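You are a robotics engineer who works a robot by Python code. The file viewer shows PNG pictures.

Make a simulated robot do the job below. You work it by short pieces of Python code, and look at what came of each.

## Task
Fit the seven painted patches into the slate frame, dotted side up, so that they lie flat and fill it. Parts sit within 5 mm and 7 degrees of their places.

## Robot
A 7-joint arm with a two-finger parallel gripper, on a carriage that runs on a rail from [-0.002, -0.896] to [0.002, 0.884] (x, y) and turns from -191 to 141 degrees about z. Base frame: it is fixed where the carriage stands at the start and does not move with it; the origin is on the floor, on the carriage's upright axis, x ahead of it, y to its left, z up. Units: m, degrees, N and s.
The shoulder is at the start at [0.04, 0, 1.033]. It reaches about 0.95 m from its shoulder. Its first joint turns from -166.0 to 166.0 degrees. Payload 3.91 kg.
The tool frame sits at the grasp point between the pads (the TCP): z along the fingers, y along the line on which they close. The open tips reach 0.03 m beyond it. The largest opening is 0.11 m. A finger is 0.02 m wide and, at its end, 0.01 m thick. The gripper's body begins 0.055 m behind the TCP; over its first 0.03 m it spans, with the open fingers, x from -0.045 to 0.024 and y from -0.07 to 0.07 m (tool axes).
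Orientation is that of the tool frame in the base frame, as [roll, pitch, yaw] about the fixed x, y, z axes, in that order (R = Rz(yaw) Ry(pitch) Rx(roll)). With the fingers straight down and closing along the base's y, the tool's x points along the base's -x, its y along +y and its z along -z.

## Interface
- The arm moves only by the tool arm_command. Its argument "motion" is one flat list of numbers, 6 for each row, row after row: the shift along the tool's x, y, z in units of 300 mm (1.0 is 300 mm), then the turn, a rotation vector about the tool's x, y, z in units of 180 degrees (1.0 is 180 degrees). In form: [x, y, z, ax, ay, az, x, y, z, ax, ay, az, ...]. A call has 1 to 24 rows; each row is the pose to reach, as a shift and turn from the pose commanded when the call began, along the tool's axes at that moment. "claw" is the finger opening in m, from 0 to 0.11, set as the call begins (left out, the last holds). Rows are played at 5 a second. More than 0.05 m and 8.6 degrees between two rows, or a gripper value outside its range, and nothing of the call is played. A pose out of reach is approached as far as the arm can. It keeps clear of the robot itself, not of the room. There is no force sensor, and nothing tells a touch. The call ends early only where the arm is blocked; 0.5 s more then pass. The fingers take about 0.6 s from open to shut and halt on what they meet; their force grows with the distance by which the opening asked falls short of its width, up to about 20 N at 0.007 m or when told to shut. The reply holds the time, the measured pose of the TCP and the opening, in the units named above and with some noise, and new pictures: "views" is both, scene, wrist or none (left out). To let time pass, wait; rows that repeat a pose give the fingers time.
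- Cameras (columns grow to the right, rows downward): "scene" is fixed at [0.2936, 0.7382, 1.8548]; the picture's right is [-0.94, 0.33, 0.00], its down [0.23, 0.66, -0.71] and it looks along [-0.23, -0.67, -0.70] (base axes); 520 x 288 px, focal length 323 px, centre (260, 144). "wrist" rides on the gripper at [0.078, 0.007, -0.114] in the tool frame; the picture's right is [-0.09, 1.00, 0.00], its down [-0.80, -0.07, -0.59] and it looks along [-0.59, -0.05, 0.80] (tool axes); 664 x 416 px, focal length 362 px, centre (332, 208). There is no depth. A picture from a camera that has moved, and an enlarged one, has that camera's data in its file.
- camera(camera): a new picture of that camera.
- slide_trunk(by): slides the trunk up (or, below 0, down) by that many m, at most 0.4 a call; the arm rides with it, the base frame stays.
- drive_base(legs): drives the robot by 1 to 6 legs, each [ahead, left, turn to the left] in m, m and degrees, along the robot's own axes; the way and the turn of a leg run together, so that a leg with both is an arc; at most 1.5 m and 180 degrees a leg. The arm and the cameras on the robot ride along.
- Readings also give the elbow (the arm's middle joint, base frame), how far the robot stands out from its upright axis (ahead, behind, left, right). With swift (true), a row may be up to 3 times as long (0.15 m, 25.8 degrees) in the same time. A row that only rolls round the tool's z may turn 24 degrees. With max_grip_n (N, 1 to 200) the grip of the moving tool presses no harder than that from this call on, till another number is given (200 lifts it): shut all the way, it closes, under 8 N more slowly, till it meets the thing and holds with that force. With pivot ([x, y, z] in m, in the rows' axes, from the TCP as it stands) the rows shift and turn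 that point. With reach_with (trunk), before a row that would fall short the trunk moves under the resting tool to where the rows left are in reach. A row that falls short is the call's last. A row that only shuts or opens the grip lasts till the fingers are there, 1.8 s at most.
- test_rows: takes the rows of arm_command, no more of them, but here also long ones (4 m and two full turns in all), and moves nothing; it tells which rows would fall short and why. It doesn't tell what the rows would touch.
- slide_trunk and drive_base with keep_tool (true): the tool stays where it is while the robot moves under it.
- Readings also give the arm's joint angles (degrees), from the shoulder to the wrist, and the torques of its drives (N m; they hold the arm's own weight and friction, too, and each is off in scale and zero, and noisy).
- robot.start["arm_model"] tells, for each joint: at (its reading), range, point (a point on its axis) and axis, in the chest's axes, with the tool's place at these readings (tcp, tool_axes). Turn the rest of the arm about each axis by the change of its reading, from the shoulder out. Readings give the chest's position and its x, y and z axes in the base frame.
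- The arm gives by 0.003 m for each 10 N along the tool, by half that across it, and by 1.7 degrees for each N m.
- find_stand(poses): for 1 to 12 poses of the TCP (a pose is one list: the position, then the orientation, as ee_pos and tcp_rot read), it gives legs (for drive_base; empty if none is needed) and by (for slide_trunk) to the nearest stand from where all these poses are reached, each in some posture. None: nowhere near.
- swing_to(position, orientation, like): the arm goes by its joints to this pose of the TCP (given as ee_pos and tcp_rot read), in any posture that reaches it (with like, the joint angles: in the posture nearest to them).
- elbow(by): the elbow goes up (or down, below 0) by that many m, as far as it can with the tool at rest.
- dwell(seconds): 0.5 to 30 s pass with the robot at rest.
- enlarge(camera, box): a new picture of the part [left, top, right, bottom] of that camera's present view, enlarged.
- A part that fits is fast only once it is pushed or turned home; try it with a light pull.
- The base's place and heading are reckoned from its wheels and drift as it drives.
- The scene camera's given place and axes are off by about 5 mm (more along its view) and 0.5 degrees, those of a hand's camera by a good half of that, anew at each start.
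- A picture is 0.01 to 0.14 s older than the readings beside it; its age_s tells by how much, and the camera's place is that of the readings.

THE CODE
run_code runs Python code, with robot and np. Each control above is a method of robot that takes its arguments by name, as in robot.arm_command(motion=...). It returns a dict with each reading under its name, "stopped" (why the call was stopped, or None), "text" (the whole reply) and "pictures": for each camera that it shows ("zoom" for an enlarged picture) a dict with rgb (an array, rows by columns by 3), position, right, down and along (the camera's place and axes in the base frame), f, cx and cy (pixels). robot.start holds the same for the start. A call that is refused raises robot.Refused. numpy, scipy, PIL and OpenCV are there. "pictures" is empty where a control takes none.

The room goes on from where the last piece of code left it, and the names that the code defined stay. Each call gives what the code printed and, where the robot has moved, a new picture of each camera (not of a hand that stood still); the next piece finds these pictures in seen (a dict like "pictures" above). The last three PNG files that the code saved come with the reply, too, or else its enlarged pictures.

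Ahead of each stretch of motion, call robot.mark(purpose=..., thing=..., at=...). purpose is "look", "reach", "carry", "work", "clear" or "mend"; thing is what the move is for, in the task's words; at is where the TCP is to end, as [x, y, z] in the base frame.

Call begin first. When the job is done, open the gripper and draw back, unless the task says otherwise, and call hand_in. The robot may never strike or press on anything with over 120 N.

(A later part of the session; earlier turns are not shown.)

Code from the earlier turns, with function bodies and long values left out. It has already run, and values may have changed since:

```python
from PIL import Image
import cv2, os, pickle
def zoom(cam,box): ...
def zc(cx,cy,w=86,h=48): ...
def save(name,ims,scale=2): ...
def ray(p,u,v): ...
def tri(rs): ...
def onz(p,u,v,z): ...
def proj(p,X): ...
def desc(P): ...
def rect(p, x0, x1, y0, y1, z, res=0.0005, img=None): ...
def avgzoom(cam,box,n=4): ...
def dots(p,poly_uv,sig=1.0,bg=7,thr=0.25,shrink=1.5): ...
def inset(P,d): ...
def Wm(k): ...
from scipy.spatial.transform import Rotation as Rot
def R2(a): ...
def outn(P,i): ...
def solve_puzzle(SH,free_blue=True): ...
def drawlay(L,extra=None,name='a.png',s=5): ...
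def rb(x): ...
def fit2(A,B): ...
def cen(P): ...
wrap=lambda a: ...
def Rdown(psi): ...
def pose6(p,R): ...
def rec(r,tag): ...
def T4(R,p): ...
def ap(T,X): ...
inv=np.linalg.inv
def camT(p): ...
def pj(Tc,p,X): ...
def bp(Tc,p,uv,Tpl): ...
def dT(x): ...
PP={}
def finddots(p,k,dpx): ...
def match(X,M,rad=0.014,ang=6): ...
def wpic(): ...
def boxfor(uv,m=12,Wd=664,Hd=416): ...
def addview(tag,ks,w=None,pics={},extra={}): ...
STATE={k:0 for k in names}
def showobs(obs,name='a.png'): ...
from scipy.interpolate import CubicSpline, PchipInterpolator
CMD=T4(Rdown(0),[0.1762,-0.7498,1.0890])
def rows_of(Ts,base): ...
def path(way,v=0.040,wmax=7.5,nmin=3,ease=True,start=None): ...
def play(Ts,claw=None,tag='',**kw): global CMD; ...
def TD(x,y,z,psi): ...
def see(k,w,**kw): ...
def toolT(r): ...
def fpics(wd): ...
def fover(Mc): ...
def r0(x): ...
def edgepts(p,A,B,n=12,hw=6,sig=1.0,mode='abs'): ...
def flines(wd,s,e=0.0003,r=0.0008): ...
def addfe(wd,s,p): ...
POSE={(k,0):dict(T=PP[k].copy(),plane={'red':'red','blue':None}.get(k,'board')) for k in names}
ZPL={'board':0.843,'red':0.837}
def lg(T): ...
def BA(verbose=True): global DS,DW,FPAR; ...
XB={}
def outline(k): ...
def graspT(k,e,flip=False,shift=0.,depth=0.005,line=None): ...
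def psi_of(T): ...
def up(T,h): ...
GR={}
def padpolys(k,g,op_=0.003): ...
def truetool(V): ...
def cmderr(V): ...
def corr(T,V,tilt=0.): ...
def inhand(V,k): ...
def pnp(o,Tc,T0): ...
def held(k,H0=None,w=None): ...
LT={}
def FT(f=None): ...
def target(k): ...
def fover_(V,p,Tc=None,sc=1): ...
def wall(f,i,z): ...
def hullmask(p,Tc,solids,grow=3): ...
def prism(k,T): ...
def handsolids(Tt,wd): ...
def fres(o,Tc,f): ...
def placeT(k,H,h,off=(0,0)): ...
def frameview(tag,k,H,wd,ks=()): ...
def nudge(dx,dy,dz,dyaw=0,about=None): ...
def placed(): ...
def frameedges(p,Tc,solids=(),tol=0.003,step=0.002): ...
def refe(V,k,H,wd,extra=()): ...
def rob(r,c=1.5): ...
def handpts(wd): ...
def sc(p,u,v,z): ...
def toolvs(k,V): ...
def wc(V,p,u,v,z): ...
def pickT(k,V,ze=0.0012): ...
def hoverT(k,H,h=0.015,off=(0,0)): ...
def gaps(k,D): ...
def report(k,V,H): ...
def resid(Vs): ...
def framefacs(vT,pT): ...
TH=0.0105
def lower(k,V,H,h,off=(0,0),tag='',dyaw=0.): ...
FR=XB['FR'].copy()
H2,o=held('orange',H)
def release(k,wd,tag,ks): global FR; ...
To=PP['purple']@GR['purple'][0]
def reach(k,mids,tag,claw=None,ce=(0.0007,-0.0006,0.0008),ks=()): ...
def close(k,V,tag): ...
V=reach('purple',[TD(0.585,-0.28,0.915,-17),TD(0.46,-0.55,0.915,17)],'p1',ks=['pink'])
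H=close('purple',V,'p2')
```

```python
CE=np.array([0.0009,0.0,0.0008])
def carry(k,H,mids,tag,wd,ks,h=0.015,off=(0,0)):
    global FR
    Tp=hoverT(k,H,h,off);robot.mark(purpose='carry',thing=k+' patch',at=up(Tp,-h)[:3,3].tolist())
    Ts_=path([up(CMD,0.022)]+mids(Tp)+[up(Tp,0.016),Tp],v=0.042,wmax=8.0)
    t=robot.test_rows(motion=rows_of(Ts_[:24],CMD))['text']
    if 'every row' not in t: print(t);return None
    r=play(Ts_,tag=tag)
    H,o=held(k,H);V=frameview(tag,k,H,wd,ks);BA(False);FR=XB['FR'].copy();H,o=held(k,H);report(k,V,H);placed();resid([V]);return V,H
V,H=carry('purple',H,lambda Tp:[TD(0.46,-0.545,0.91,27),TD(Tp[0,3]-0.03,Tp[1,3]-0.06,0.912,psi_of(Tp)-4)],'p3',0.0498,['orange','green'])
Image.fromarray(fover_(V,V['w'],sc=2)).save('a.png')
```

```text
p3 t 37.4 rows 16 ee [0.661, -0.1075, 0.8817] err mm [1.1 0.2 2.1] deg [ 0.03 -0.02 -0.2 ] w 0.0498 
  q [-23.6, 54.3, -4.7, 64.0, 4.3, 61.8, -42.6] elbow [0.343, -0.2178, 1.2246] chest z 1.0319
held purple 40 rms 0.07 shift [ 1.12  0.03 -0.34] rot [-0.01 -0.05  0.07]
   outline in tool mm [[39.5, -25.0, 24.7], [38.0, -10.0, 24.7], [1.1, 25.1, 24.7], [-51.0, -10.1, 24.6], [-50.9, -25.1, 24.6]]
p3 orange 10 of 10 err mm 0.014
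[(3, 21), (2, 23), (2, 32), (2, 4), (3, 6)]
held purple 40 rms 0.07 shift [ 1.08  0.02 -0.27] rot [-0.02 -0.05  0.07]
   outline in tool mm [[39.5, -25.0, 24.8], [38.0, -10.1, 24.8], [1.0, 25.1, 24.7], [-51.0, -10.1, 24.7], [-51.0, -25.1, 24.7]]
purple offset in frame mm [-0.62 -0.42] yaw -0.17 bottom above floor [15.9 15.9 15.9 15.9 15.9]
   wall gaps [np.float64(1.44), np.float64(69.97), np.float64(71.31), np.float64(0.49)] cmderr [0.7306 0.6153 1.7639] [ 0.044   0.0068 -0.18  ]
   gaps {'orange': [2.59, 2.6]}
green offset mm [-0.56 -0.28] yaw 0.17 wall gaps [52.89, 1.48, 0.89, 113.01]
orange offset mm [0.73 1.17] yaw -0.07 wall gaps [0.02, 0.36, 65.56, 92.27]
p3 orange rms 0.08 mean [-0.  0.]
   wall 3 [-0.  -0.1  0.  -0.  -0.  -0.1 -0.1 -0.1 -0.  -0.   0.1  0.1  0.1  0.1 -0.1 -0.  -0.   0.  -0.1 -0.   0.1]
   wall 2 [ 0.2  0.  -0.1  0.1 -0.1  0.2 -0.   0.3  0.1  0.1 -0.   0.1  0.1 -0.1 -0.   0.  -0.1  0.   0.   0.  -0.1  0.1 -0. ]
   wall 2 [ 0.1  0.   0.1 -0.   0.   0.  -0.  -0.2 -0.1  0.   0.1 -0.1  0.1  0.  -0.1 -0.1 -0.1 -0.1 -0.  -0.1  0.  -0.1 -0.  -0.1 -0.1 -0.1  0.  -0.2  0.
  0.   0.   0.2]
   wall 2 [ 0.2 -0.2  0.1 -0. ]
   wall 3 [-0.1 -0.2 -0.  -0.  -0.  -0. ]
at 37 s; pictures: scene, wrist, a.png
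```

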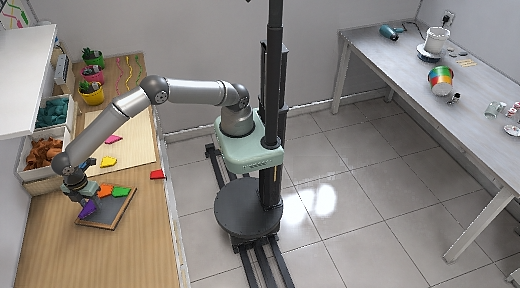

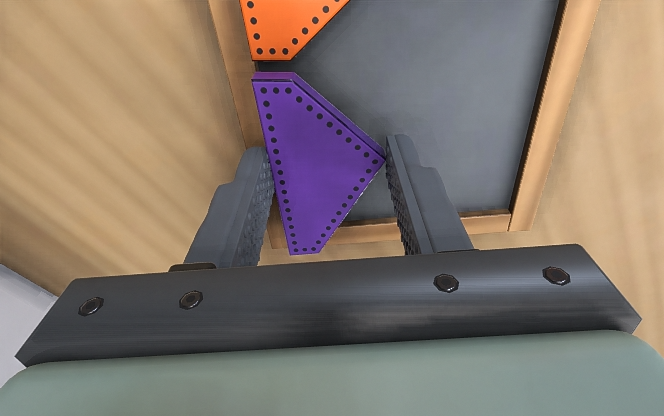

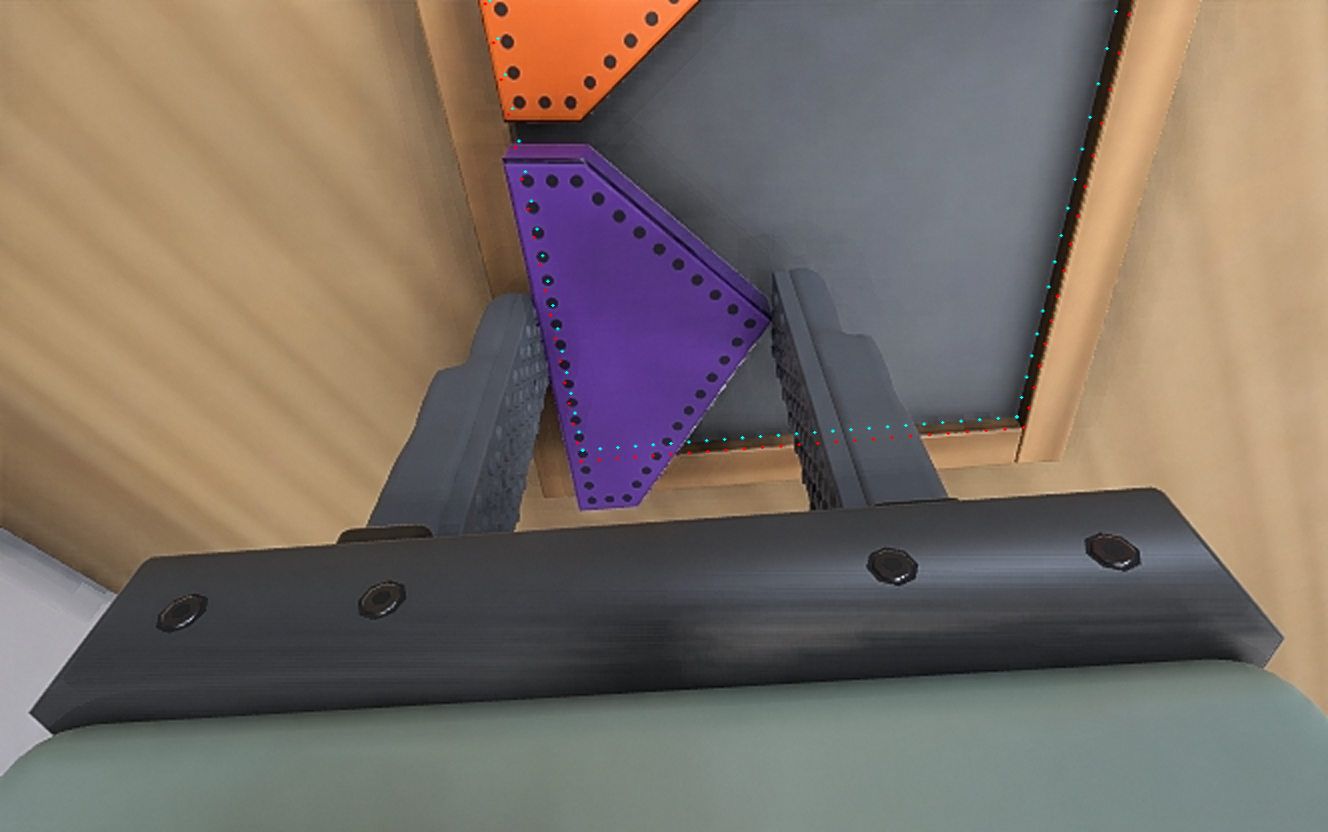

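```python
def lower(k,V,H,h,off=(0,0),tag='',dyaw=0.,wt=0.6):
    T=up(FT()@T4(np.eye(3),[off[0],off[1],0])@LT[k]@T4(Rot.from_euler('z',dyaw,degrees=True),[0,0,0]),TH+h)@inv(H)
    dp,dr=cmderr(V);dp=wt*dp+(1-wt)*np.array([0.0009,0,0.001])
    Tn=T4(Rot.from_rotvec(-dr*wt).as_matrix()@T[:3,:3],T[:3,3]-dp)
    print('step',((Tn[:3,3]-CMD[:3,3])*1000).round(2));dz=CMD[2,3]-Tn[2,3]
    return play([up(Tn,dz*0.85),up(Tn,dz*0.55),up(Tn,dz*0.2),Tn],tag=tag)
def check(k,H,wd,ks,tag):
    global FR
    H2,o=held(k,H);V=frameview(tag,k,H2,wd,ks);BA(False);FR=XB['FR'].copy();H2,o=held(k,H);report(k,V,H2);placed();return V,H2
r=lower('purple',V,H,0.0006,(0.0003,0.0),'p4')
V,H2=check('purple',H,0.0498,['orange','green'],'p4')
```

```text
step [ -0.15  -0.76 -15.01]
p4 t 38.4 rows 4 ee [0.6604, -0.1084, 0.8661] err mm [0.7 0.1 1.5] deg [ 0.08 -0.   -0.29] w 0.0498 
  q [-23.4, 55.4, -4.6, 64.6, 4.3, 60.2, -42.7] elbow [0.3476, -0.2157, 1.2193] chest z 1.0319
held purple 40 rms 0.07 shift [ 1.08  0.02 -0.27] rot [-0.01 -0.04  0.06]
   outline in tool mm [[39.5, -25.0, 24.8], [38.0, -10.1, 24.8], [1.0, 25.1, 24.7], [-51.0, -10.1, 24.7], [-51.0, -25.1, 24.7]]
p4 orange 11 of 11 err mm 0.016
[(3, 4), (3, 23), (2, 22), (2, 30), (2, 9), (3, 8)]
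held purple 40 rms 0.07 shift [ 1.05  0.01 -0.22] rot [-0.02 -0.04  0.06]
   outline in tool mm [[39.4, -25.0, 24.8], [38.0, -10.1, 24.8], [1.0, 25.1, 24.8], [-51.0, -10.1, 24.7], [-51.0, -25.1, 24.8]]
purple offset in frame mm [ 0.2  -0.22] yaw -0.2 bottom above floor [0.5 0.5 0.6 0.6 0.6]
   wall gaps [np.float64(1.22), np.float64(69.17), np.float64(71.51), np.float64(1.33)] cmderr [0.5955 0.4557 1.5154] [ 0.091  -0.0147 -0.3124]
   gaps {'orange': [1.79, 1.81]}
green offset mm [-0.56 -0.29] yaw 0.16 wall gaps [52.91, 1.5, 0.89, 113.03]
orange offset mm [0.73 1.14] yaw -0.07 wall gaps [0.04, 0.39, 65.53, 92.28]
at 38 s; pictures: scene, wrist, 251_zoom.png, 252_zoom.png, 254_zoom.png
```

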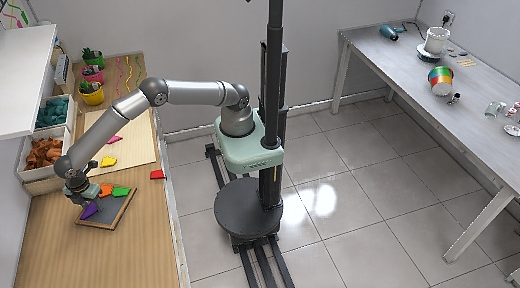

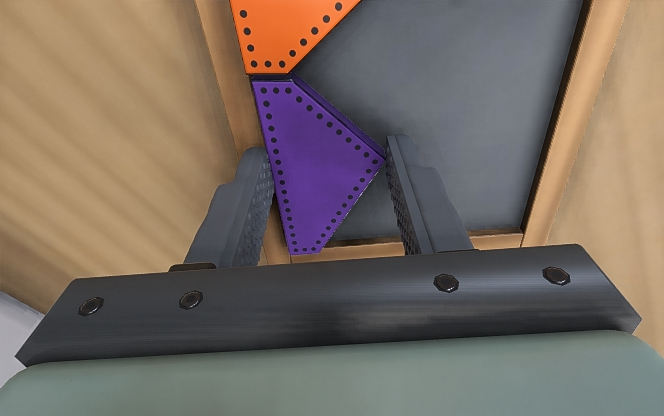

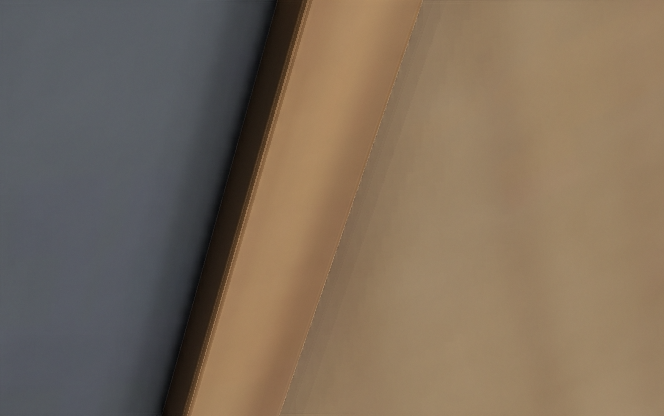

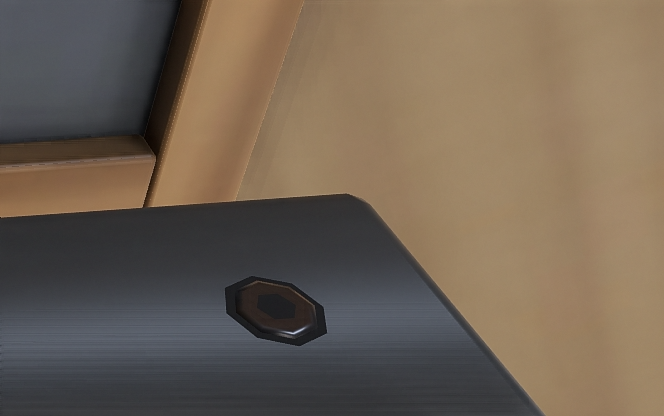

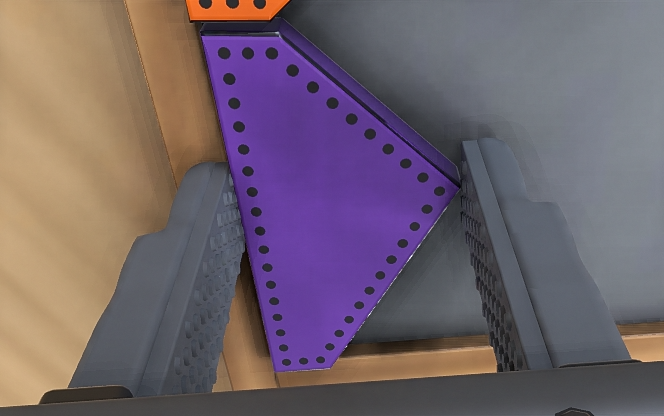

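```python
V=release('purple',0.068,'p5',['orange'])
GR['pink']=graspT('pink',0,shift=0.0);To=PP['pink']@GR['pink'][0];print(To[:3,3],psi_of(To),GR['pink'][1])
print((ap(inv(GR['pink'][0]),np.c_[outline('pink'),np.zeros(4)])*1000).round(1))
```

```text
p5 t 39.0 rows 1 ee [0.6604, -0.1084, 0.866] err mm [0.7 0.1 1.4] deg [ 0.08 -0.   -0.39] w 0.0672 
  q [-23.4, 55.4, -4.6, 64.6, 4.3, 60.2, -42.7] elbow [0.3476, -0.2157, 1.2193] chest z 1.0319
p5 purple 40 of 40 err mm 0.021
p5 orange 11 of 11 err mm 0.015
[(3, 4), (3, 25), (2, 22), (2, 29), (2, 9)]
green offset mm [-0.59 -0.29] yaw 0.16 wall gaps [52.92, 1.54, 0.89, 113.01]
purple offset mm [ 0.15 -0.24] yaw -0.2 wall gaps [1.23, 69.2, 71.5, 1.29]
orange offset mm [0.71 1.12] yaw -0.07 wall gaps [0.08, 0.42, 65.51, 92.27]
free fit: tilt deg [-0.03 -0.02] z mm -0.01 rms 0.06
p5 purple rms 0.07 mean [-0. -0.]
p5 orange rms 0.09 mean [-0.   -0.01]
   wall 3 [0.  0.  0.2 0.2]
   wall 3 [-0.1 -0.  -0.1  0.   0.1  0.1  0.2  0.2  0.1 -0.1 -0.  -0.  -0.2 -0.1  0.   0.2  0.1  0.  -0.1  0.   0.  -0.   0.1  0.2  0.2]
   wall 2 [ 0.1 -0.  -0.2  0.1 -0.  -0.1  0.1  0.   0.  -0.  -0.  -0.   0.1  0.1  0.1 -0.  -0.2  0.  -0.1  0.1 -0.  -0. ]
   wall 2 [ 0.1 -0.1 -0.1 -0.   0.1  0.  -0.1 -0.1 -0.   0.1  0.3 -0.1 -0.  -0.2 -0.  -0.  -0.   0.1  0.   0.2 -0.1  0.1  0.1 -0.1 -0.1 -0.   0.   0.  -0.1]
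   wall 2 [ 0.2 -0.  -0.   0.1  0.1 -0.1 -0.1  0.2  0.1]
[ 0.6073 -0.4841  0.8635] -217.97982949282277 0.05388979819838055
[[ 21.6  26.9  25. ]
 [-55.3  26.9  25. ]
 [-20.6 -24.3  25. ]
 [  0.  -26.9  25. ]]
at 39 s; pictures: scene, wrist, 264_zoom.png, 265_zoom.png, 266_zoom.png
```

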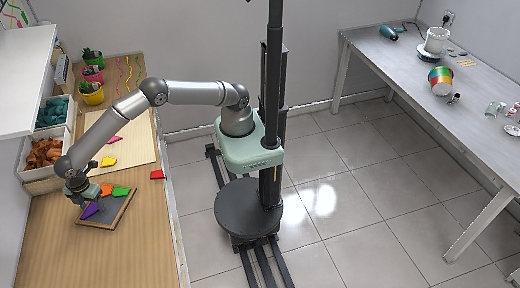

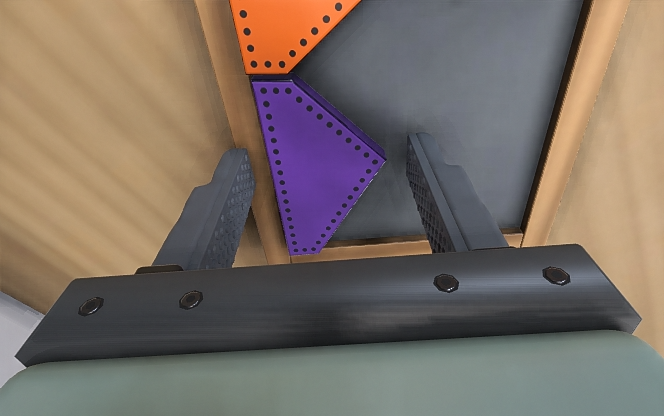

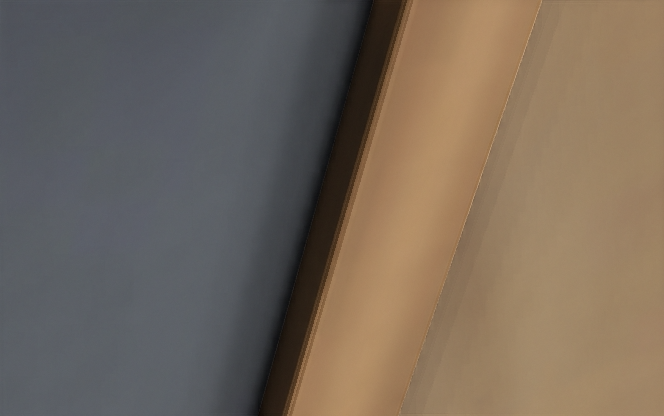

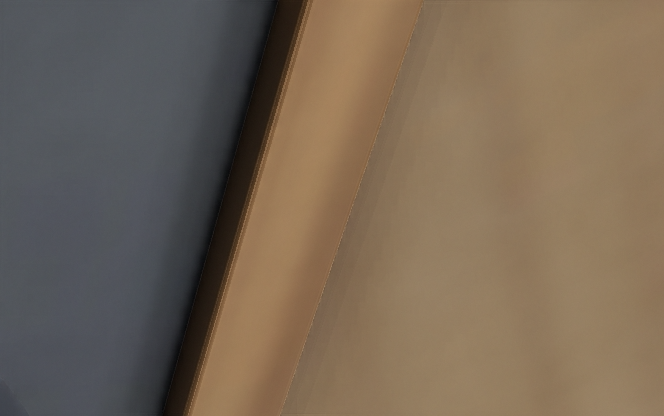

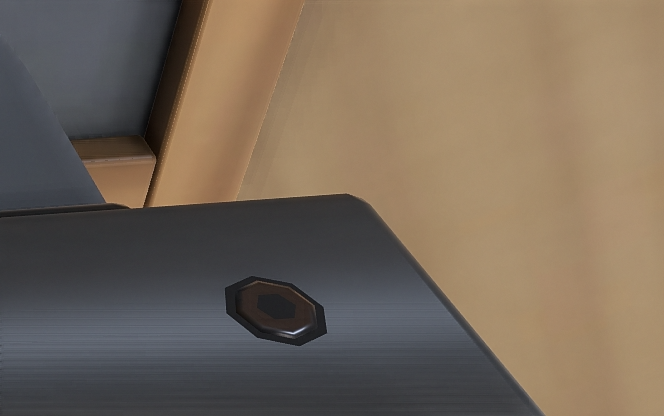

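```python
GR['pink']=graspT('pink',0,shift=-0.003)
V=reach('pink',[TD(0.648,-0.18,0.915,77),TD(0.612,-0.43,0.915,133)],'k1',ce=(0.0008,-0.0003,0.0008))
if V: H=close('pink',V,'k2')
```

```text
k1 t 42.3 rows 14 ee [0.6039, -0.4827, 0.8645] err mm [-0.2 -0.8  1.8] deg [ 0.1  -0.2  -0.12] w 0.0672 
  q [21.8, 44.0, 12.0, 88.9, -10.9, 48.1, -147.8] elbow [0.3129, -0.45, 1.2796] chest z 1.0322
k1 pink 34 of 34 err mm 0.058
tool vs planned grasp [-0.15  0.94 -0.02] [0.22 0.08 0.17] cmderr [ 0.16 -0.97  0.79]
k2 t 43.7 rows 1 ee [0.6038, -0.4829, 0.8646] err mm [-0.3 -1.   1.9] deg [ 0.02 -0.14 -0.12] w 0.0534 
  q [21.7, 43.9, 12.0, 88.9, -11.0, 48.1, -147.7] elbow [0.3129, -0.45, 1.2796] chest z 1.0322
held pink 34 rms 0.1 shift [ 0.16 -0.3   0.09] rot [-0.18 -0.14  0.24]
   outline in tool mm [[24.6, 26.8, 25.1], [-52.3, 26.5, 24.9], [-17.4, -24.8, 25.1], [3.3, -27.0, 25.2]]
at 44 s; pictures: scene, wrist, 271_zoom.png, 274_zoom.png
```

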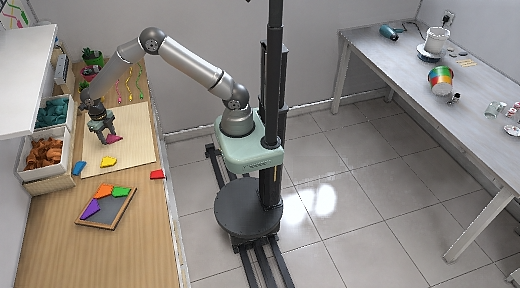

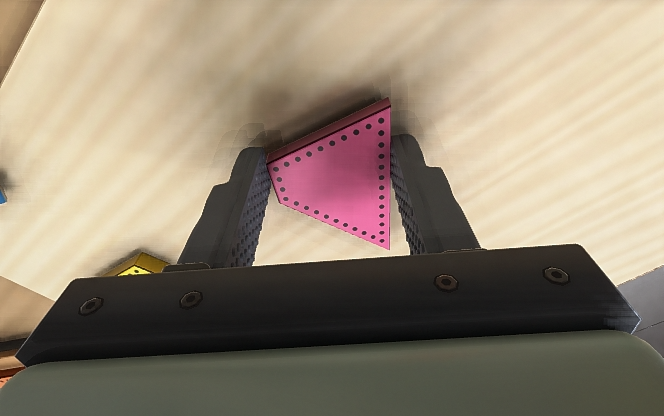

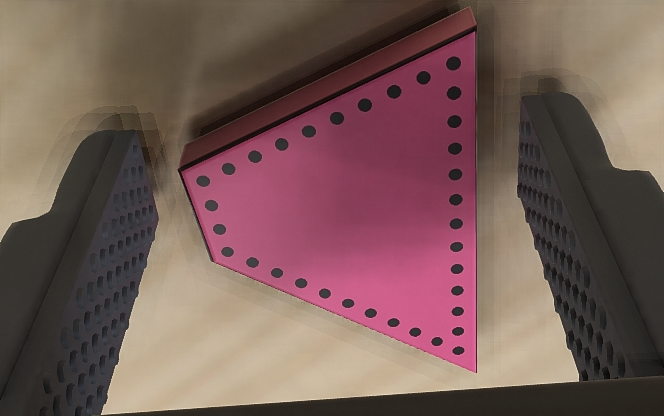

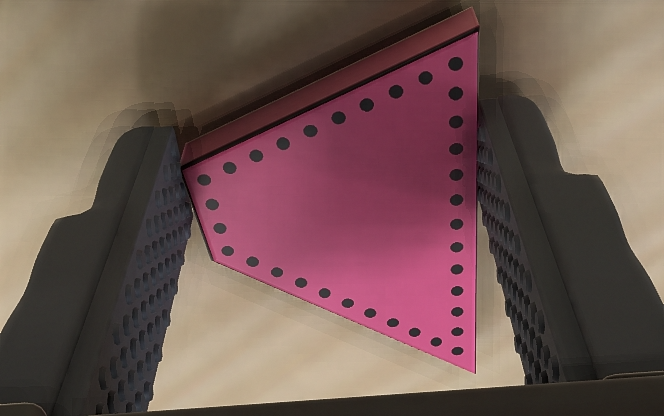

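```python
def path(way,v=0.040,wmax=7.5,nmin=3,ease=True,start=None):
    Ts=[CMD if start is None else start]+list(way)
    P=np.array([T[:3,3] for T in Ts]);Rs=[Rot.from_matrix(T[:3,:3]) for T in Ts]
    dr=[(Rs[i+1]*Rs[i].inv()).as_rotvec() for i in range(len(Ts)-1)]
    c=[max(np.linalg.norm(P[i+1]-P[i])/v,np.degrees(np.linalg.norm(dr[i]))/wmax,1e-3) for i in range(len(dr))]
    s=np.r_[0,np.cumsum(c)];f=PchipInterpolator(s,P) if len(s)>2 else (lambda u:P[0]+(P[1]-P[0])*u/s[-1])
    def at(u):
        i=min(np.searchsorted(s,u,side='right')-1,len(dr)-1);return T4(Rot.from_rotvec(dr[i]*(u-s[i])/c[i])*Rs[i],f(u))
    n=max(nmin,int(np.ceil(s[-1]))+(2 if ease else 0))
    while True:
        k=np.arange(n)+0.5;sp=np.minimum(1,np.minimum(k/1.7,(n-k)/2.6)) if ease else np.ones(n)
        u=np.cumsum(sp)/sp.sum()*s[-1];out=[at(min(x,s[-1])) for x in u]
        al=[Ts[0]]+out;dd=[inv(a)@b for a,b in zip(al,al[1:])]
        if max(np.linalg.norm(d[:3,3]) for d in dd)<min(0.049,v*1.25) and max(np.degrees(Rot.from_matrix(d[:3,:3]).magnitude()) for d in dd)<max(8.55,wmax+.05): return out
        n+=1
Tp=hoverT('pink',H,0.015,(0.0004,-0.0005));print(Tp[:3,3],psi_of(Tp))
p0=CMD[:3,3]
way=[TD(p0[0],p0[1],p0[2]+0.022,140),TD(0.607,-0.43,0.912,112),TD(Tp[0,3]-0.008,Tp[1,3]-0.05,0.912,-5),TD(Tp[0,3],Tp[1,3],Tp[2,3]+0.014,psi_of(Tp)+3),Tp]
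Ts_=path(way,v=0.042,wmax=8.5);print(len(Ts_))
if len(Ts_)>24: Ts_=path(way,v=0.042,wmax=9.6);sw=True
else: sw=False
print(len(Ts_),sw,robot.test_rows(motion=rows_of(Ts_[:24],CMD))['text'])
robot.mark(purpose='carry',thing='pink patch',at=up(Tp,-0.015)[:3,3].tolist())
r=play(Ts_,tag='k3',**({'swift':True} if sw else {}))
V,H=check('pink',H,0.0534,['purple','orange','green'],'k3');resid([V])
Image.fromarray(fover_(V,V['w'],sc=2)).save('a.png')
```

```text
[ 0.6324 -0.0658  0.8801] -28.449707571572674
23
23 False every row is in reach
k3 t 48.7 rows 23 ee [0.6344, -0.0667, 0.8806] err mm [ 2.  -0.9  0.5] deg [ 0.02  0.06 -0.15] w 0.0534 
  q [-37.9, 55.2, -24.1, 66.6, 22.2, 62.8, 41.5] elbow [0.3075, -0.1553, 1.2221] chest z 1.0323
held pink 34 rms 0.1 shift [ 0.14 -0.31  0.09] rot [-0.19 -0.12  0.25]
   outline in tool mm [[24.5, 26.8, 25.1], [-52.3, 26.5, 24.9], [-17.4, -24.8, 25.1], [3.3, -27.0, 25.2]]
k3 purple 15 of 15 err mm 0.018
k3 orange 24 of 24 err mm 0.022
k3 green 33 of 33 err mm 0.019
[(2, 22), (2, 38), (2, 11), (3, 15)]
held pink 34 rms 0.1 shift [ 0.11 -0.31  0.14] rot [-0.19 -0.11  0.25]
   outline in tool mm [[24.5, 26.8, 25.1], [-52.4, 26.5, 25.0], [-17.5, -24.8, 25.2], [3.2, -27.1, 25.2]]
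pink offset in frame mm [ 0.17 -0.36] yaw -0.23 bottom above floor [15.5 15.4 15.4 15.4]
   wall gaps [np.float64(18.29), np.float64(106.19), np.float64(28.21), np.float64(1.27)] cmderr [1.1868 0.2317 0.9162] [ 0.084   0.0527 -0.2225]
   gaps {'purple': [1.49, 1.51]}
green offset mm [-0.54 -0.33] yaw 0.17 wall gaps [53.09, 1.65, 0.98, 113.24]
purple offset mm [ 0.21 -0.26] yaw -0.2 wall gaps [1.39, 69.33, 71.61, 1.54]
orange offset mm [0.76 1.09] yaw -0.06 wall gaps [0.24, 0.56, 65.62, 92.5]
k3 purple rms 0.08 mean [ 0.02 -0.  ]
k3 orange rms 0.1 mean [-0.01  0.01]
k3 green rms 0.07 mean [ 0.   -0.01]
   wall 2 [ 0.3  0.1  0.  -0.  -0.  -0.  -0.1  0.  -0.1 -0.1 -0.1 -0.2 -0.2 -0.1  0.   0.  -0.1 -0.1 -0.1 -0.1  0.1 -0. ]
   wall 2 [-0.1 -0.  -0.1 -0.1 -0.1 -0.1 -0.   0.1 -0.  -0.  -0.  -0.  -0.  -0.  -0.2 -0.   0.   0.  -0.  -0.   0.  -0.1 -0.  -0.   0.1  0.1 -0.1  0.1 -0.1
 -0.1 -0.  -0.   0.1 -0.1  0.  -0.1 -0.1 -0.1]
   wall 2 [-0.  -0.  -0.  -0.   0.   0.   0.  -0.   0.2  0.1  0.2]
   wall 3 [-0.1  0.   0.  -0.3 -0.3 -0.2 -0.1 -0.1 -0.  -0.2 -0.2 -0.2 -0.1 -0.   0.1]
at 49 s; pictures: scene, wrist, a.png
```

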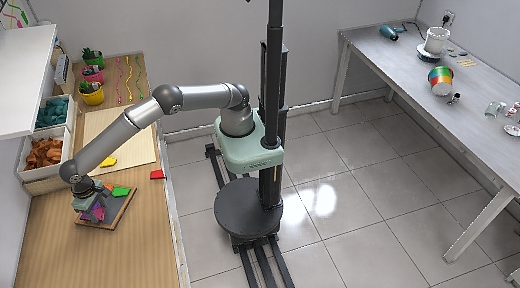

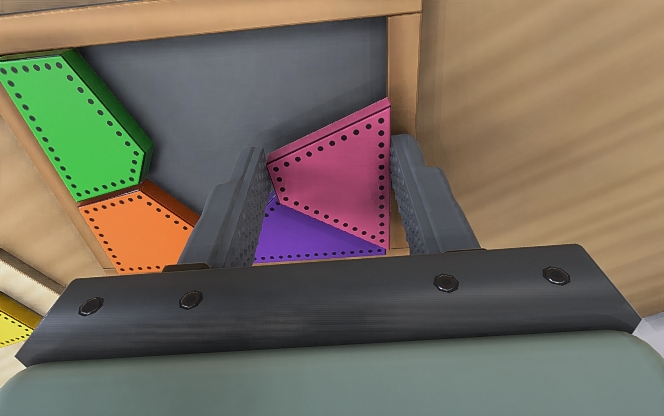

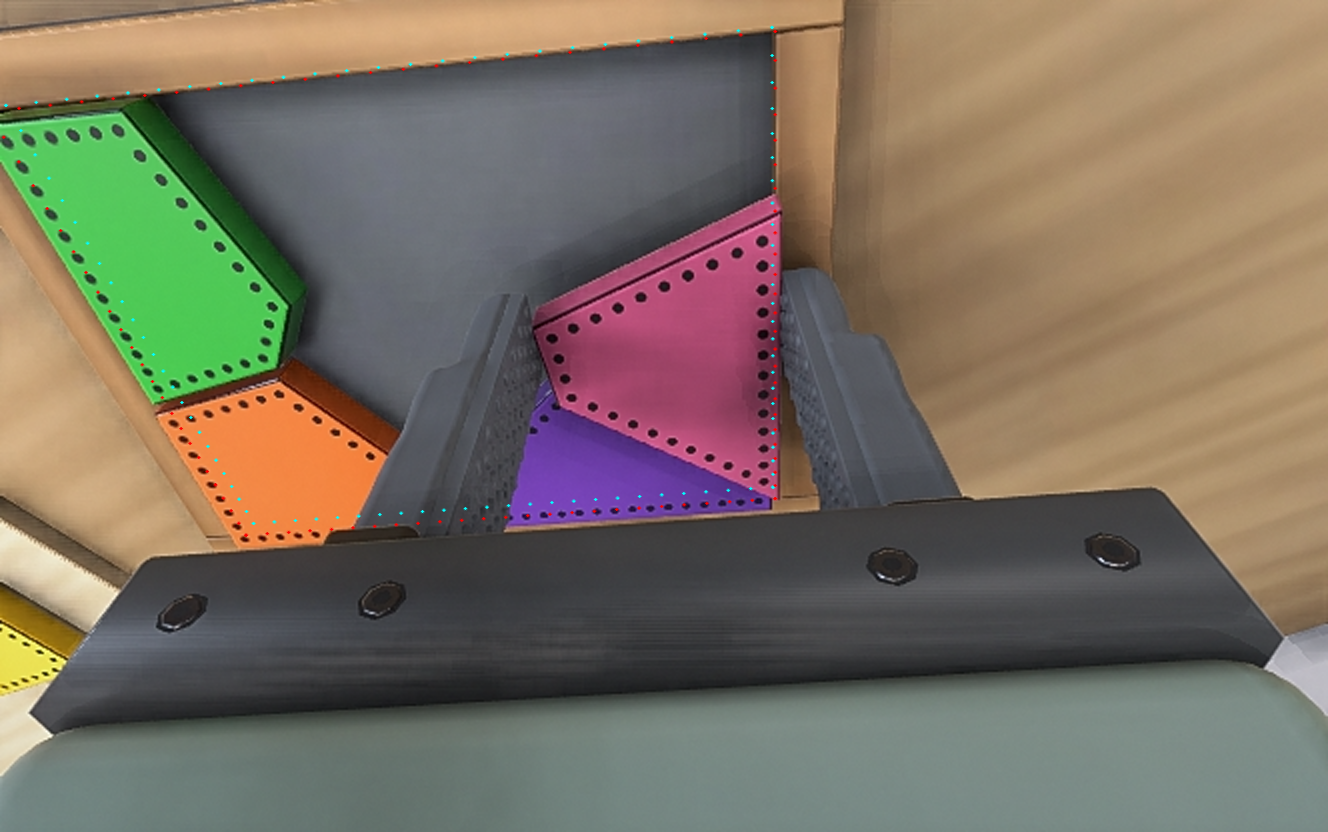

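```python
r=lower('pink',V,H,0.0005,(-0.0001,0.0),'k4')
V,H2=check('pink',H,0.0534,['purple','orange','green'],'k4')
```

```text
step [  0.53   0.15 -14.99]
k4 t 49.9 rows 4 ee [0.6349, -0.0661, 0.8666] err mm [ 2.  -0.5  1.5] deg [ 0.13  0.2  -0.19] w 0.0534 
  q [-37.7, 56.4, -23.6, 66.6, 22.4, 61.6, 41.3] elbow [0.3155, -0.1555, 1.2133] chest z 1.0323
held pink 34 rms 0.1 shift [ 0.1  -0.31  0.15] rot [-0.19 -0.12  0.25]
   outline in tool mm [[24.5, 26.8, 25.1], [-52.4, 26.5, 25.0], [-17.5, -24.8, 25.2], [3.2, -27.0, 25.2]]
k4 purple 13 of 13 err mm 0.021
k4 orange 18 of 18 err mm 0.023
k4 green 28 of 28 err mm 0.019
[(2, 25), (2, 35), (2, 11), (3, 13)]
held pink 34 rms 0.1 shift [ 0.09 -0.31  0.17] rot [-0.18 -0.12  0.25]
   outline in tool mm [[24.5, 26.8, 25.1], [-52.4, 26.5, 25.0], [-17.5, -24.8, 25.2], [3.2, -27.0, 25.3]]
pink offset in frame mm [-0.67  0.29] yaw -0.11 bottom above floor [1.  0.8 0.8 0.9]
   wall gaps [np.float64(17.68), np.float64(107.01), np.float64(28.82), np.float64(0.5)] cmderr [1.6113 0.4664 1.3322] [ 0.1637  0.1297 -0.2456]
   gaps {'purple': [1.49, 1.4]}
green offset mm [-0.54 -0.33] yaw 0.17 wall gaps [53.09, 1.66, 0.98, 113.24]
purple offset mm [ 0.21 -0.27] yaw -0.19 wall gaps [1.41, 69.34, 71.6, 1.54]
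orange offset mm [0.75 1.09] yaw -0.06 wall gaps [0.25, 0.57, 65.62, 92.5]
at 50 s; pictures: scene, wrist, 308_zoom.png, 309_zoom.png, 311_zoom.png
```

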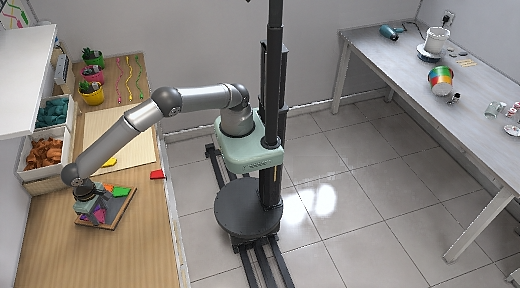

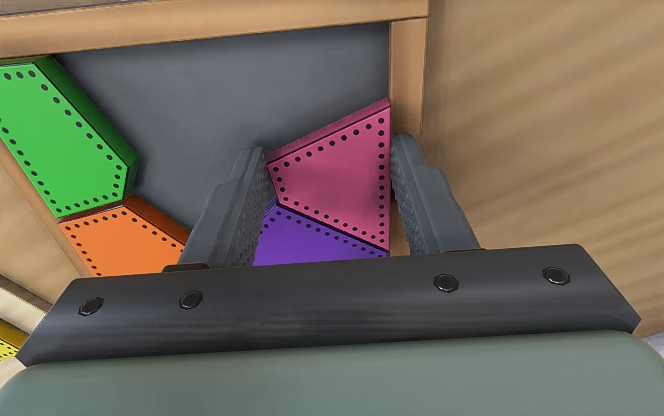

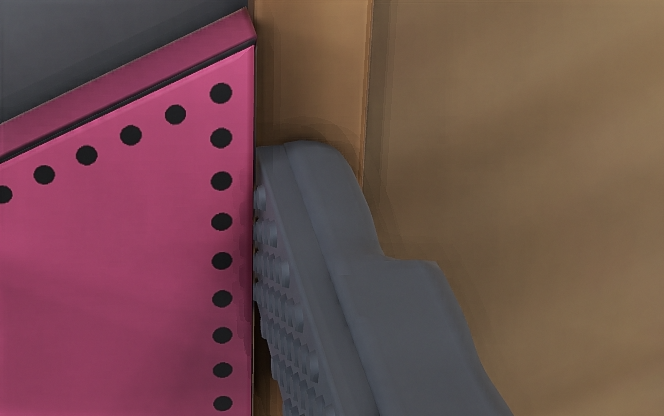

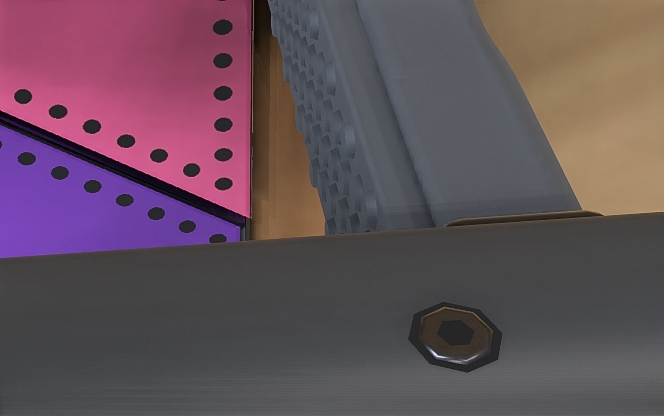

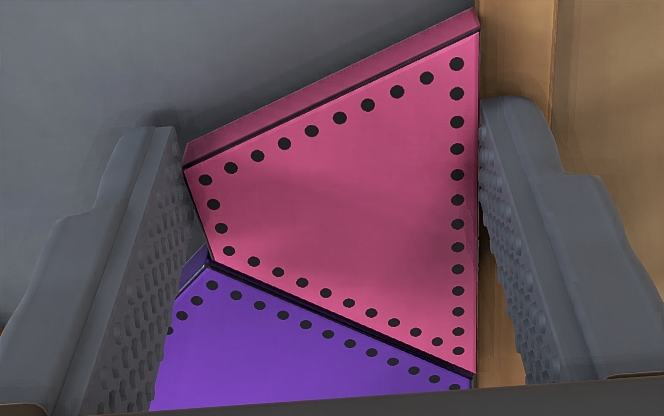

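```python
V=release('pink',0.076,'k5',['purple','orange','green'])
Pb=PP['blue'];print('blue normal',Pb[:3,2],'tilt',np.degrees(np.arccos(Pb[2,2])));print((prism('blue',Pb)).round(4))
print((outline('blue')*1000).round(1))
def bluegrasp(alpha,yline,depth):
    P=outline('blue');n=outn(P,2);t=np.array([-n[1],n[0]]);d=P@n
    e1=max(P@t)  # the long edge e1 is on the camera side
    y=np.r_[n,0];z=np.array([0,0,-1.]);R0=np.c_[np.cross(y,z),y,z]
    R=R0@Rot.from_euler('y',-alpha,degrees=True).as_matrix()
    corner=np.r_[n*(d.max()+d.min())/2+t*(e1-yline),-depth]
    return T4(R,corner-R@[0.01,0,0.03]),np.ptp(d)
def dense(wd):
    B=[]
    zz=np.linspace(.03,-.055,35);th=np.interp(-zz,[-.03,-.012,-.005,.02,.04,.055],[.01,.011,.015,.016,.018,.018])
    for s in(-1,1): B+=[[x*(1.2 if z<-.035 else 1),s*(wd/2+y*t_),z] for x in(-.01,.01) for z,t_ in zip(zz,th) for y in(0,1)]
    B+=[[x,y,z] for x in(-.024,.024) for y in np.linspace(-.057,.057,9) for z in np.linspace(-.055,-.11,12)]
    B+=[[-.047,y,z] for y in(-.025,0,.025) for z in np.linspace(-.07,-.115,10)]
    B+=[[.042*np.cos(a),.042*np.sin(a),z] for a in np.arange(0,6.28,.3) for z in np.linspace(-.11,-.2,6)]
    B+=[[.078+x,.007+y,-.114+z] for x in(-.02,.02) for y in(-.018,.018) for z in(-.02,.018)]
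    return np.array(B)
def boxd(X,lo,hi):
    d=np.maximum(np.array(lo)-X,X-np.array(hi));return np.linalg.norm(np.maximum(d,0),axis=1)+np.minimum(d.max(1),0)
OBS={'riser':([0.7345,-0.72,0.874],[0.9,-0.256,0.8905]),'side':([0.7345,-0.274,0.8],[0.9,-0.256,0.89]),'bin':([0.738,-0.70,0.89],[0.9,-0.268,0.95]),
'board':([0.41,-0.718,0.8],[0.7172,-0.285,0.8284]),'counter':([0.39,-1.2,0.7],[0.9,0.5,0.8205])}
def clear(X): return {k:float(round(boxd(X,*b).min()*1000,1)) for k,b in OBS.items()}
for al in(25,30,35,40,45):
    for yl in(0.008,0.012):
        G,w_=bluegrasp(al,yl,0.0055);T=Pb@G
        print(al,yl,'tool z',T[:3,2].round(2),clear(ap(T,dense(0.076))))
```

```text
k5 t 50.4 rows 1 ee [0.6348, -0.0662, 0.8667] err mm [ 1.9 -0.6  1.6] deg [ 0.13  0.2  -0.19] w 0.0765 
  q [-37.7, 56.4, -23.6, 66.6, 22.4, 61.5, 41.3] elbow [0.3155, -0.1555, 1.2133] chest z 1.0323
k5 pink 34 of 34 err mm 0.027
k5 purple 19 of 19 err mm 0.022
k5 orange 15 of 15 err mm 0.021
k5 green 28 of 28 err mm 0.018
[(2, 25), (2, 35), (2, 11), (3, 13)]
green offset mm [-0.55 -0.33] yaw 0.17 wall gaps [53.09, 1.66, 0.98, 113.24]
purple offset mm [ 0.21 -0.27] yaw -0.19 wall gaps [1.41, 69.34, 71.6, 1.54]
orange offset mm [0.75 1.09] yaw -0.06 wall gaps [0.25, 0.57, 65.62, 92.5]
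pink offset mm [-0.61  0.2 ] yaw -0.1 wall gaps [17.77, 106.94, 28.75, 0.58]
free fit: tilt deg [-0.   -0.02] z mm 0.01 rms 0.09
k5 pink rms 0.09 mean [0. 0.]
k5 purple rms 0.1 mean [ 0.01 -0.  ]
k5 orange rms 0.1 mean [-0.01 -0.01]
k5 green rms 0.07 mean [-0.  0.]
   wall 2 [ 0.4  0.2  0.1 -0.1 -0.1 -0.1 -0.1 -0.  -0.1  0.  -0.  -0.1 -0.1 -0.  -0.  -0.2 -0.  -0.2  0.   0.  -0.1 -0.2 -0.1 -0.1 -0.1]
   wall 2 [-0.1 -0.1 -0.1 -0.1  0.  -0.1 -0.1 -0.  -0.  -0.  -0.   0.  -0.  -0.  -0.2  0.  -0.  -0.  -0.   0.1  0.  -0.1  0.   0.1  0.1 -0.1 -0.1 -0.1 -0.
 -0.1 -0.1 -0.   0.   0.  -0.1]
   wall 2 [-0.   0.  -0.1  0.   0.   0.1  0.1  0.1  0.2  0.2  0.4]
   wall 3 [ 0.3  0.4  0.1  0.   0.  -0.1 -0.1 -0.1 -0.  -0.2 -0.2 -0.1 -0.1]
blue normal [ 0.273  -0.0046  0.962 ] tilt 15.845511449817907
[[ 0.725  -0.3796  0.8369]
 [ 0.6959 -0.3592  0.8453]
 [ 0.7317 -0.305   0.8353]
 [ 0.752  -0.3196  0.8295]
 [ 0.7397 -0.3769  0.8327]
 [ 0.7221 -0.3795  0.8268]
 [ 0.693  -0.3592  0.8352]
 [ 0.7289 -0.3049  0.8252]
 [ 0.7492 -0.3195  0.8194]
 [ 0.7368 -0.3769  0.8226]]
[[ 29.5  17.1]
 [ 29.9 -19.3]
 [-35.9 -19.5]
 [-35.8   6.2]
 [ 18.7  28.2]]
25 0.008 tool z [ 0.09 -0.24 -0.97] {'riser': -8.2, 'side': -0.3, 'bin': -24.9, 'board': 10.6, 'counter': 5.4}
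25 0.012 tool z [ 0.09 -0.24 -0.97] {'riser': -8.0, 'side': 1.7, 'bin': -27.6, 'board': 9.7, 'counter': 4.5}
30 0.008 tool z [ 0.16 -0.28 -0.95] {'riser': -7.8, 'side': -1.9, 'bin': -18.4, 'board': 10.6, 'counter': 5.4}
30 0.012 tool z [ 0.16 -0.28 -0.95] {'riser': -7.9, 'side': -1.0, 'bin': -21.6, 'board': 9.7, 'counter': 4.5}
35 0.008 tool z [ 0.23 -0.32 -0.92] {'riser': -7.7, 'side': -0.8, 'bin': -11.8, 'board': 10.6, 'counter': 5.4}
35 0.012 tool z [ 0.23 -0.32 -0.92] {'riser': -8.1, 'side': -1.8, 'bin': -14.9, 'board': 9.7, 'counter': 4.5}
40 0.008 tool z [ 0.3  -0.36 -0.88] {'riser': -8.1, 'side': 1.2, 'bin': -7.0, 'board': 10.6, 'counter': 5.4}
40 0.012 tool z [ 0.3  -0.36 -0.88] {'riser': -7.8, 'side': -0.0, 'bin': -8.3, 'board': 9.7, 'counter': 4.5}
45 0.008 tool z [ 0.37 -0.4  -0.84] {'riser': -7.6, 'side': -0.2, 'bin': -2.9, 'board': 10.6, 'counter': 5.4}
45 0.012 tool z [ 0.37 -0.4  -0.84] {'riser': -7.8, 'side': 1.3, 'bin': -4.4, 'board': 9.7, 'counter': 4.5}
at 50 s; pictures: scene, wrist, 324_zoom.png, 325_zoom.png, 326_zoom.png
```

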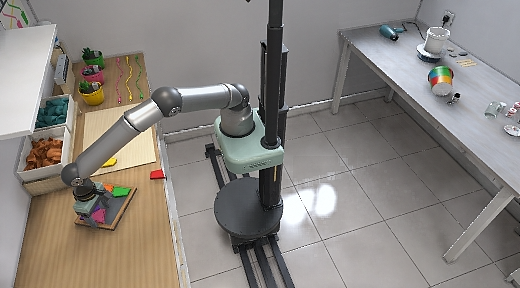

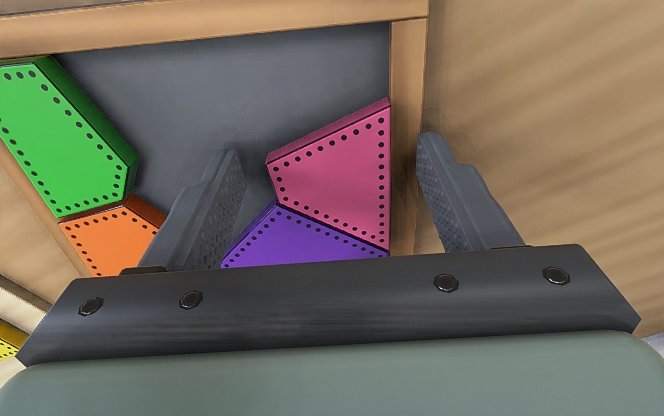

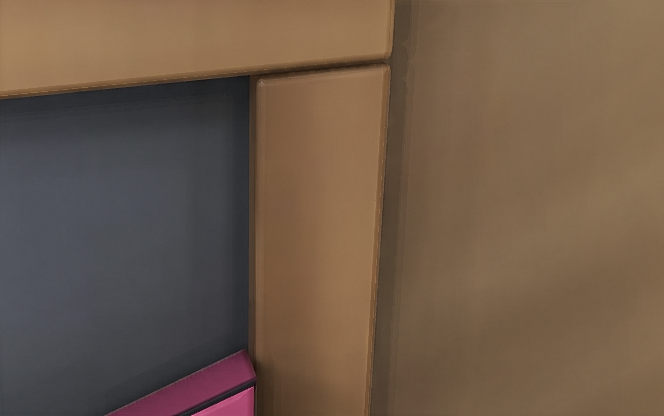

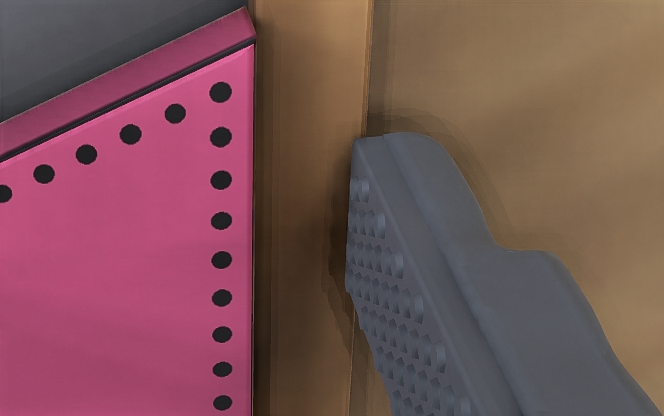

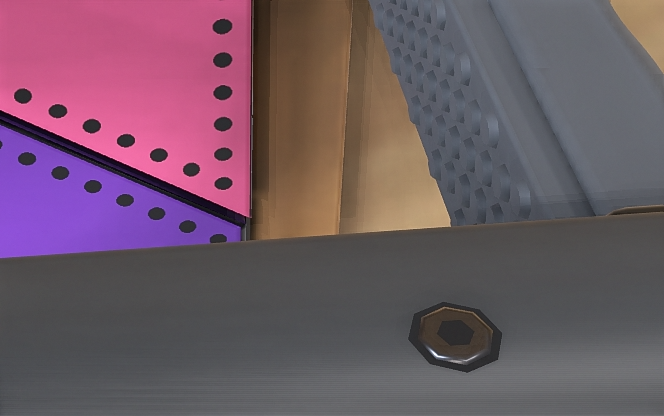

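```python
def bluepinch(rel,ahead=0.003,depth=0.0083):
    P=outline('blue');n=P[2]-P[0];w=np.linalg.norm(n);n/=w;t=np.array([-n[1],n[0]])
    y=np.r_[n,0];z=np.array([0,0,-1.]);R=np.c_[np.cross(y,z),y,z]@Rot.from_euler('y',-rel,degrees=True).as_matrix()
    corner=np.r_[(P[0]+P[2])/2+t*ahead,-depth]
    return T4(R,corner-R@[0.01,0,0.03]),w
def lin(Ts,n=4):
    out=[]
    for a,b in zip(Ts,Ts[1:]):
        d=lg(inv(a)@b);out+=[a@dT(d*f) for f in np.arange(n)/n]
    return out+[Ts[-1]]
Yp=prism('yellow',PP['yellow']);OBS['yellow']=(Yp.min(0),Yp.max(0))
def dense(wd,_d=dense):
    return np.vstack([_d(wd),[[-.046,y,z] for y in(-.025,0,.025) for z in(-.06,-.065)]])
for rel in(43,45,47):
    G,w_=bluepinch(rel);T=PP['blue']@G;print(rel,w_,T[:3,3],T[:3,2].round(2),clear(ap(T,dense(0.087))))
G,w_=bluepinch(45);GR['blue']=(G,w_);Tb=PP['blue']@G
Tpre=Tb@T4(np.eye(3),[0.008,0,-0.035])
def blend(A,B,f,p): return T4(Rot.from_matrix(A[:3,:3])*Rot.from_rotvec(lg(inv(A)@B)[:3]*f),p)
way=[up(CMD,0.026),blend(CMD,Tb,0.3,[0.645,-0.13,0.91]),blend(CMD,Tb,0.95,[0.675,-0.31,0.905]),Tpre]
Ts_=path(way,v=0.04);print(len(Ts_),robot.test_rows(motion=rows_of(Ts_+[Tb],CMD))['text'])
cl=[clear(ap(T,dense(0.087))) for T in lin(Ts_+[Tb])];print({k:min(c[k] for c in cl) for k in OBS});print(Tpre[:3,3],clear(ap(Tpre,dense(0.087))))
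```

```text
43 0.07490661772688845 [ 0.7185 -0.3409  0.8602] [ 0.45 -0.06 -0.89] {'riser': 6.5, 'side': 9.3, 'bin': 3.7, 'board': 2.1, 'counter': 7.3, 'yellow': 62.4}
45 0.07490661772688845 [ 0.7174 -0.3408  0.86  ] [ 0.48 -0.06 -0.87] {'riser': 7.7, 'side': 9.5, 'bin': 7.4, 'board': 2.1, 'counter': 7.3, 'yellow': 57.7}
47 0.07490661772688845 [ 0.7163 -0.3407  0.8598] [ 0.51 -0.06 -0.86] {'riser': 9.0, 'side': 9.6, 'bin': 11.0, 'board': 2.1, 'counter': 7.3, 'yellow': 52.9}
10 every row is in reach
{'riser': 7.7, 'side': 9.5, 'bin': 7.4, 'board': 2.1, 'counter': 7.3, 'yellow': 40.0}
[ 0.6935 -0.3381  0.8867] {'riser': 16.1, 'side': 18.6, 'bin': 26.8, 'board': 26.1, 'counter': 34.0, 'yellow': 57.1}
at 50 s; pictures: scene, wrist
```

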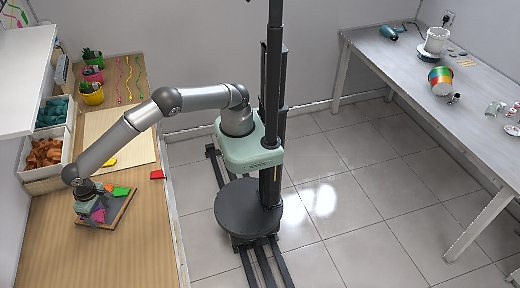

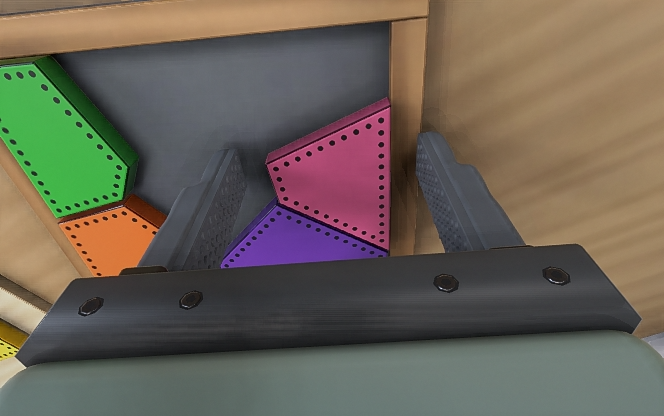

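```python
G,w_=bluepinch(46);GR['blue']=(G,w_);Tb=PP['blue']@G
Tpre=Tb@T4(np.eye(3),[0.008,0,-0.035])
way=[up(CMD,0.026),blend(CMD,Tb,0.3,[0.645,-0.13,0.91]),blend(CMD,Tb,0.95,[0.675,-0.31,0.905]),Tpre]
robot.mark(purpose='reach',thing='blue patch',at=Tb[:3,3].tolist())
r=play(path(way,v=0.04),claw=0.087,tag='b1')
V=addview('b1',['blue','yellow'],extra=dict(cmd=CMD.copy()));BA();toolvs('blue',V);resid([V]);print(PP['blue'][:3,3],PP['blue'][:3,2])
def drawpts(p,Tc,sets,sc=2):
    im=cv2.resize(p['rgb'],None,fx=sc,fy=sc,interpolation=cv2.INTER_CUBIC)
    for X,c in sets:
        X=X[ap(inv(Tc),X)[:,2]>0.02]
        for q in pj(Tc,p,X)*sc:
            if abs(q).max()<5000: cv2.circle(im,tuple(np.round((q-.5)*16).astype(int)),24,c,-1,cv2.LINE_AA,4)
    return im
ln=lambda a,b,n=40:np.linspace(a,b,n)
RS=[(ln([0.7345,-0.5,0.874],[0.7345,-0.256,0.874]),(255,0,0)),(ln([0.7345,-0.5,0.8905],[0.7345,-0.256,0.8905]),(255,0,0)),(ln([0.7345,-0.274,0.8205],[0.7345,-0.274,0.89]),(255,0,255)),(ln([0.7172,-0.5,0.8284],[0.7172,-0.285,0.8284]),(0,255,0)),(ln([0.738,-0.5,0.95],[0.738,-0.268,0.95]),(0,255,255))]
Image.fromarray(drawpts(V['w'],V['Tc'],RS)).save('a.png')
save('b.png',[zoom('scene',[35,115,131,185])['rgb']],2.5)
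```

```text
b1 t 52.8 rows 10 ee [0.6941, -0.3391, 0.8881] err mm [ 1.6 -1.1  2. ] deg [ 0.06 -0.11 -0.19] w 0.0873 
  q [-12.8, 41.4, -14.7, 95.7, 15.7, 14.5, -5.0] elbow [0.3166, -0.2964, 1.2972] chest z 1.0338
chi2 369 n 3749 it 0 finger rms px 0.89 F [0.3788 0.829 ]
DW [ 0.08  0.23  0.39  0.71 -1.64  2.2 ] +- [0.03 0.03 0.02 0.09 0.09 0.26]
DS [-0.05 -0.29 -0.57 -6.2  -0.26  3.96]
{'board': (np.float64(0.8384), np.float64(0.28)), 'red': (np.float64(0.8306), np.float64(0.31)), 'frame': (np.float64(0.8412), np.float64(0.28))}
   k1 [-0.03  0.02  0.03 -0.42  0.27 -0.34]
   k3 [-0.05 -0.07  0.05  0.44 -0.48 -0.14]
   k4 [-0.07 -0.04  0.03  0.28  0.05 -0.07]
   k5 [-0.06 -0.04  0.03  0.29  0.02 -0.06]
   b1 [0. 0. 0. 0. 0. 0.]
FR [ 0.6161 -0.116  -2.0706  0.0807  0.0617  0.8298  0.005 ] +- [0.17 0.18 0.54 0.06 0.04 0.29 0.19]
tool vs planned grasp [  6.48  -0.08 -35.68] [ 0.02 -0.01  0.25] cmderr [ 0.96 -0.14  1.35]
[ 0.7276 -0.3455  0.8363] [ 0.273  -0.0046  0.962 ]
at 53 s; pictures: scene, wrist, a.png, b.png
```

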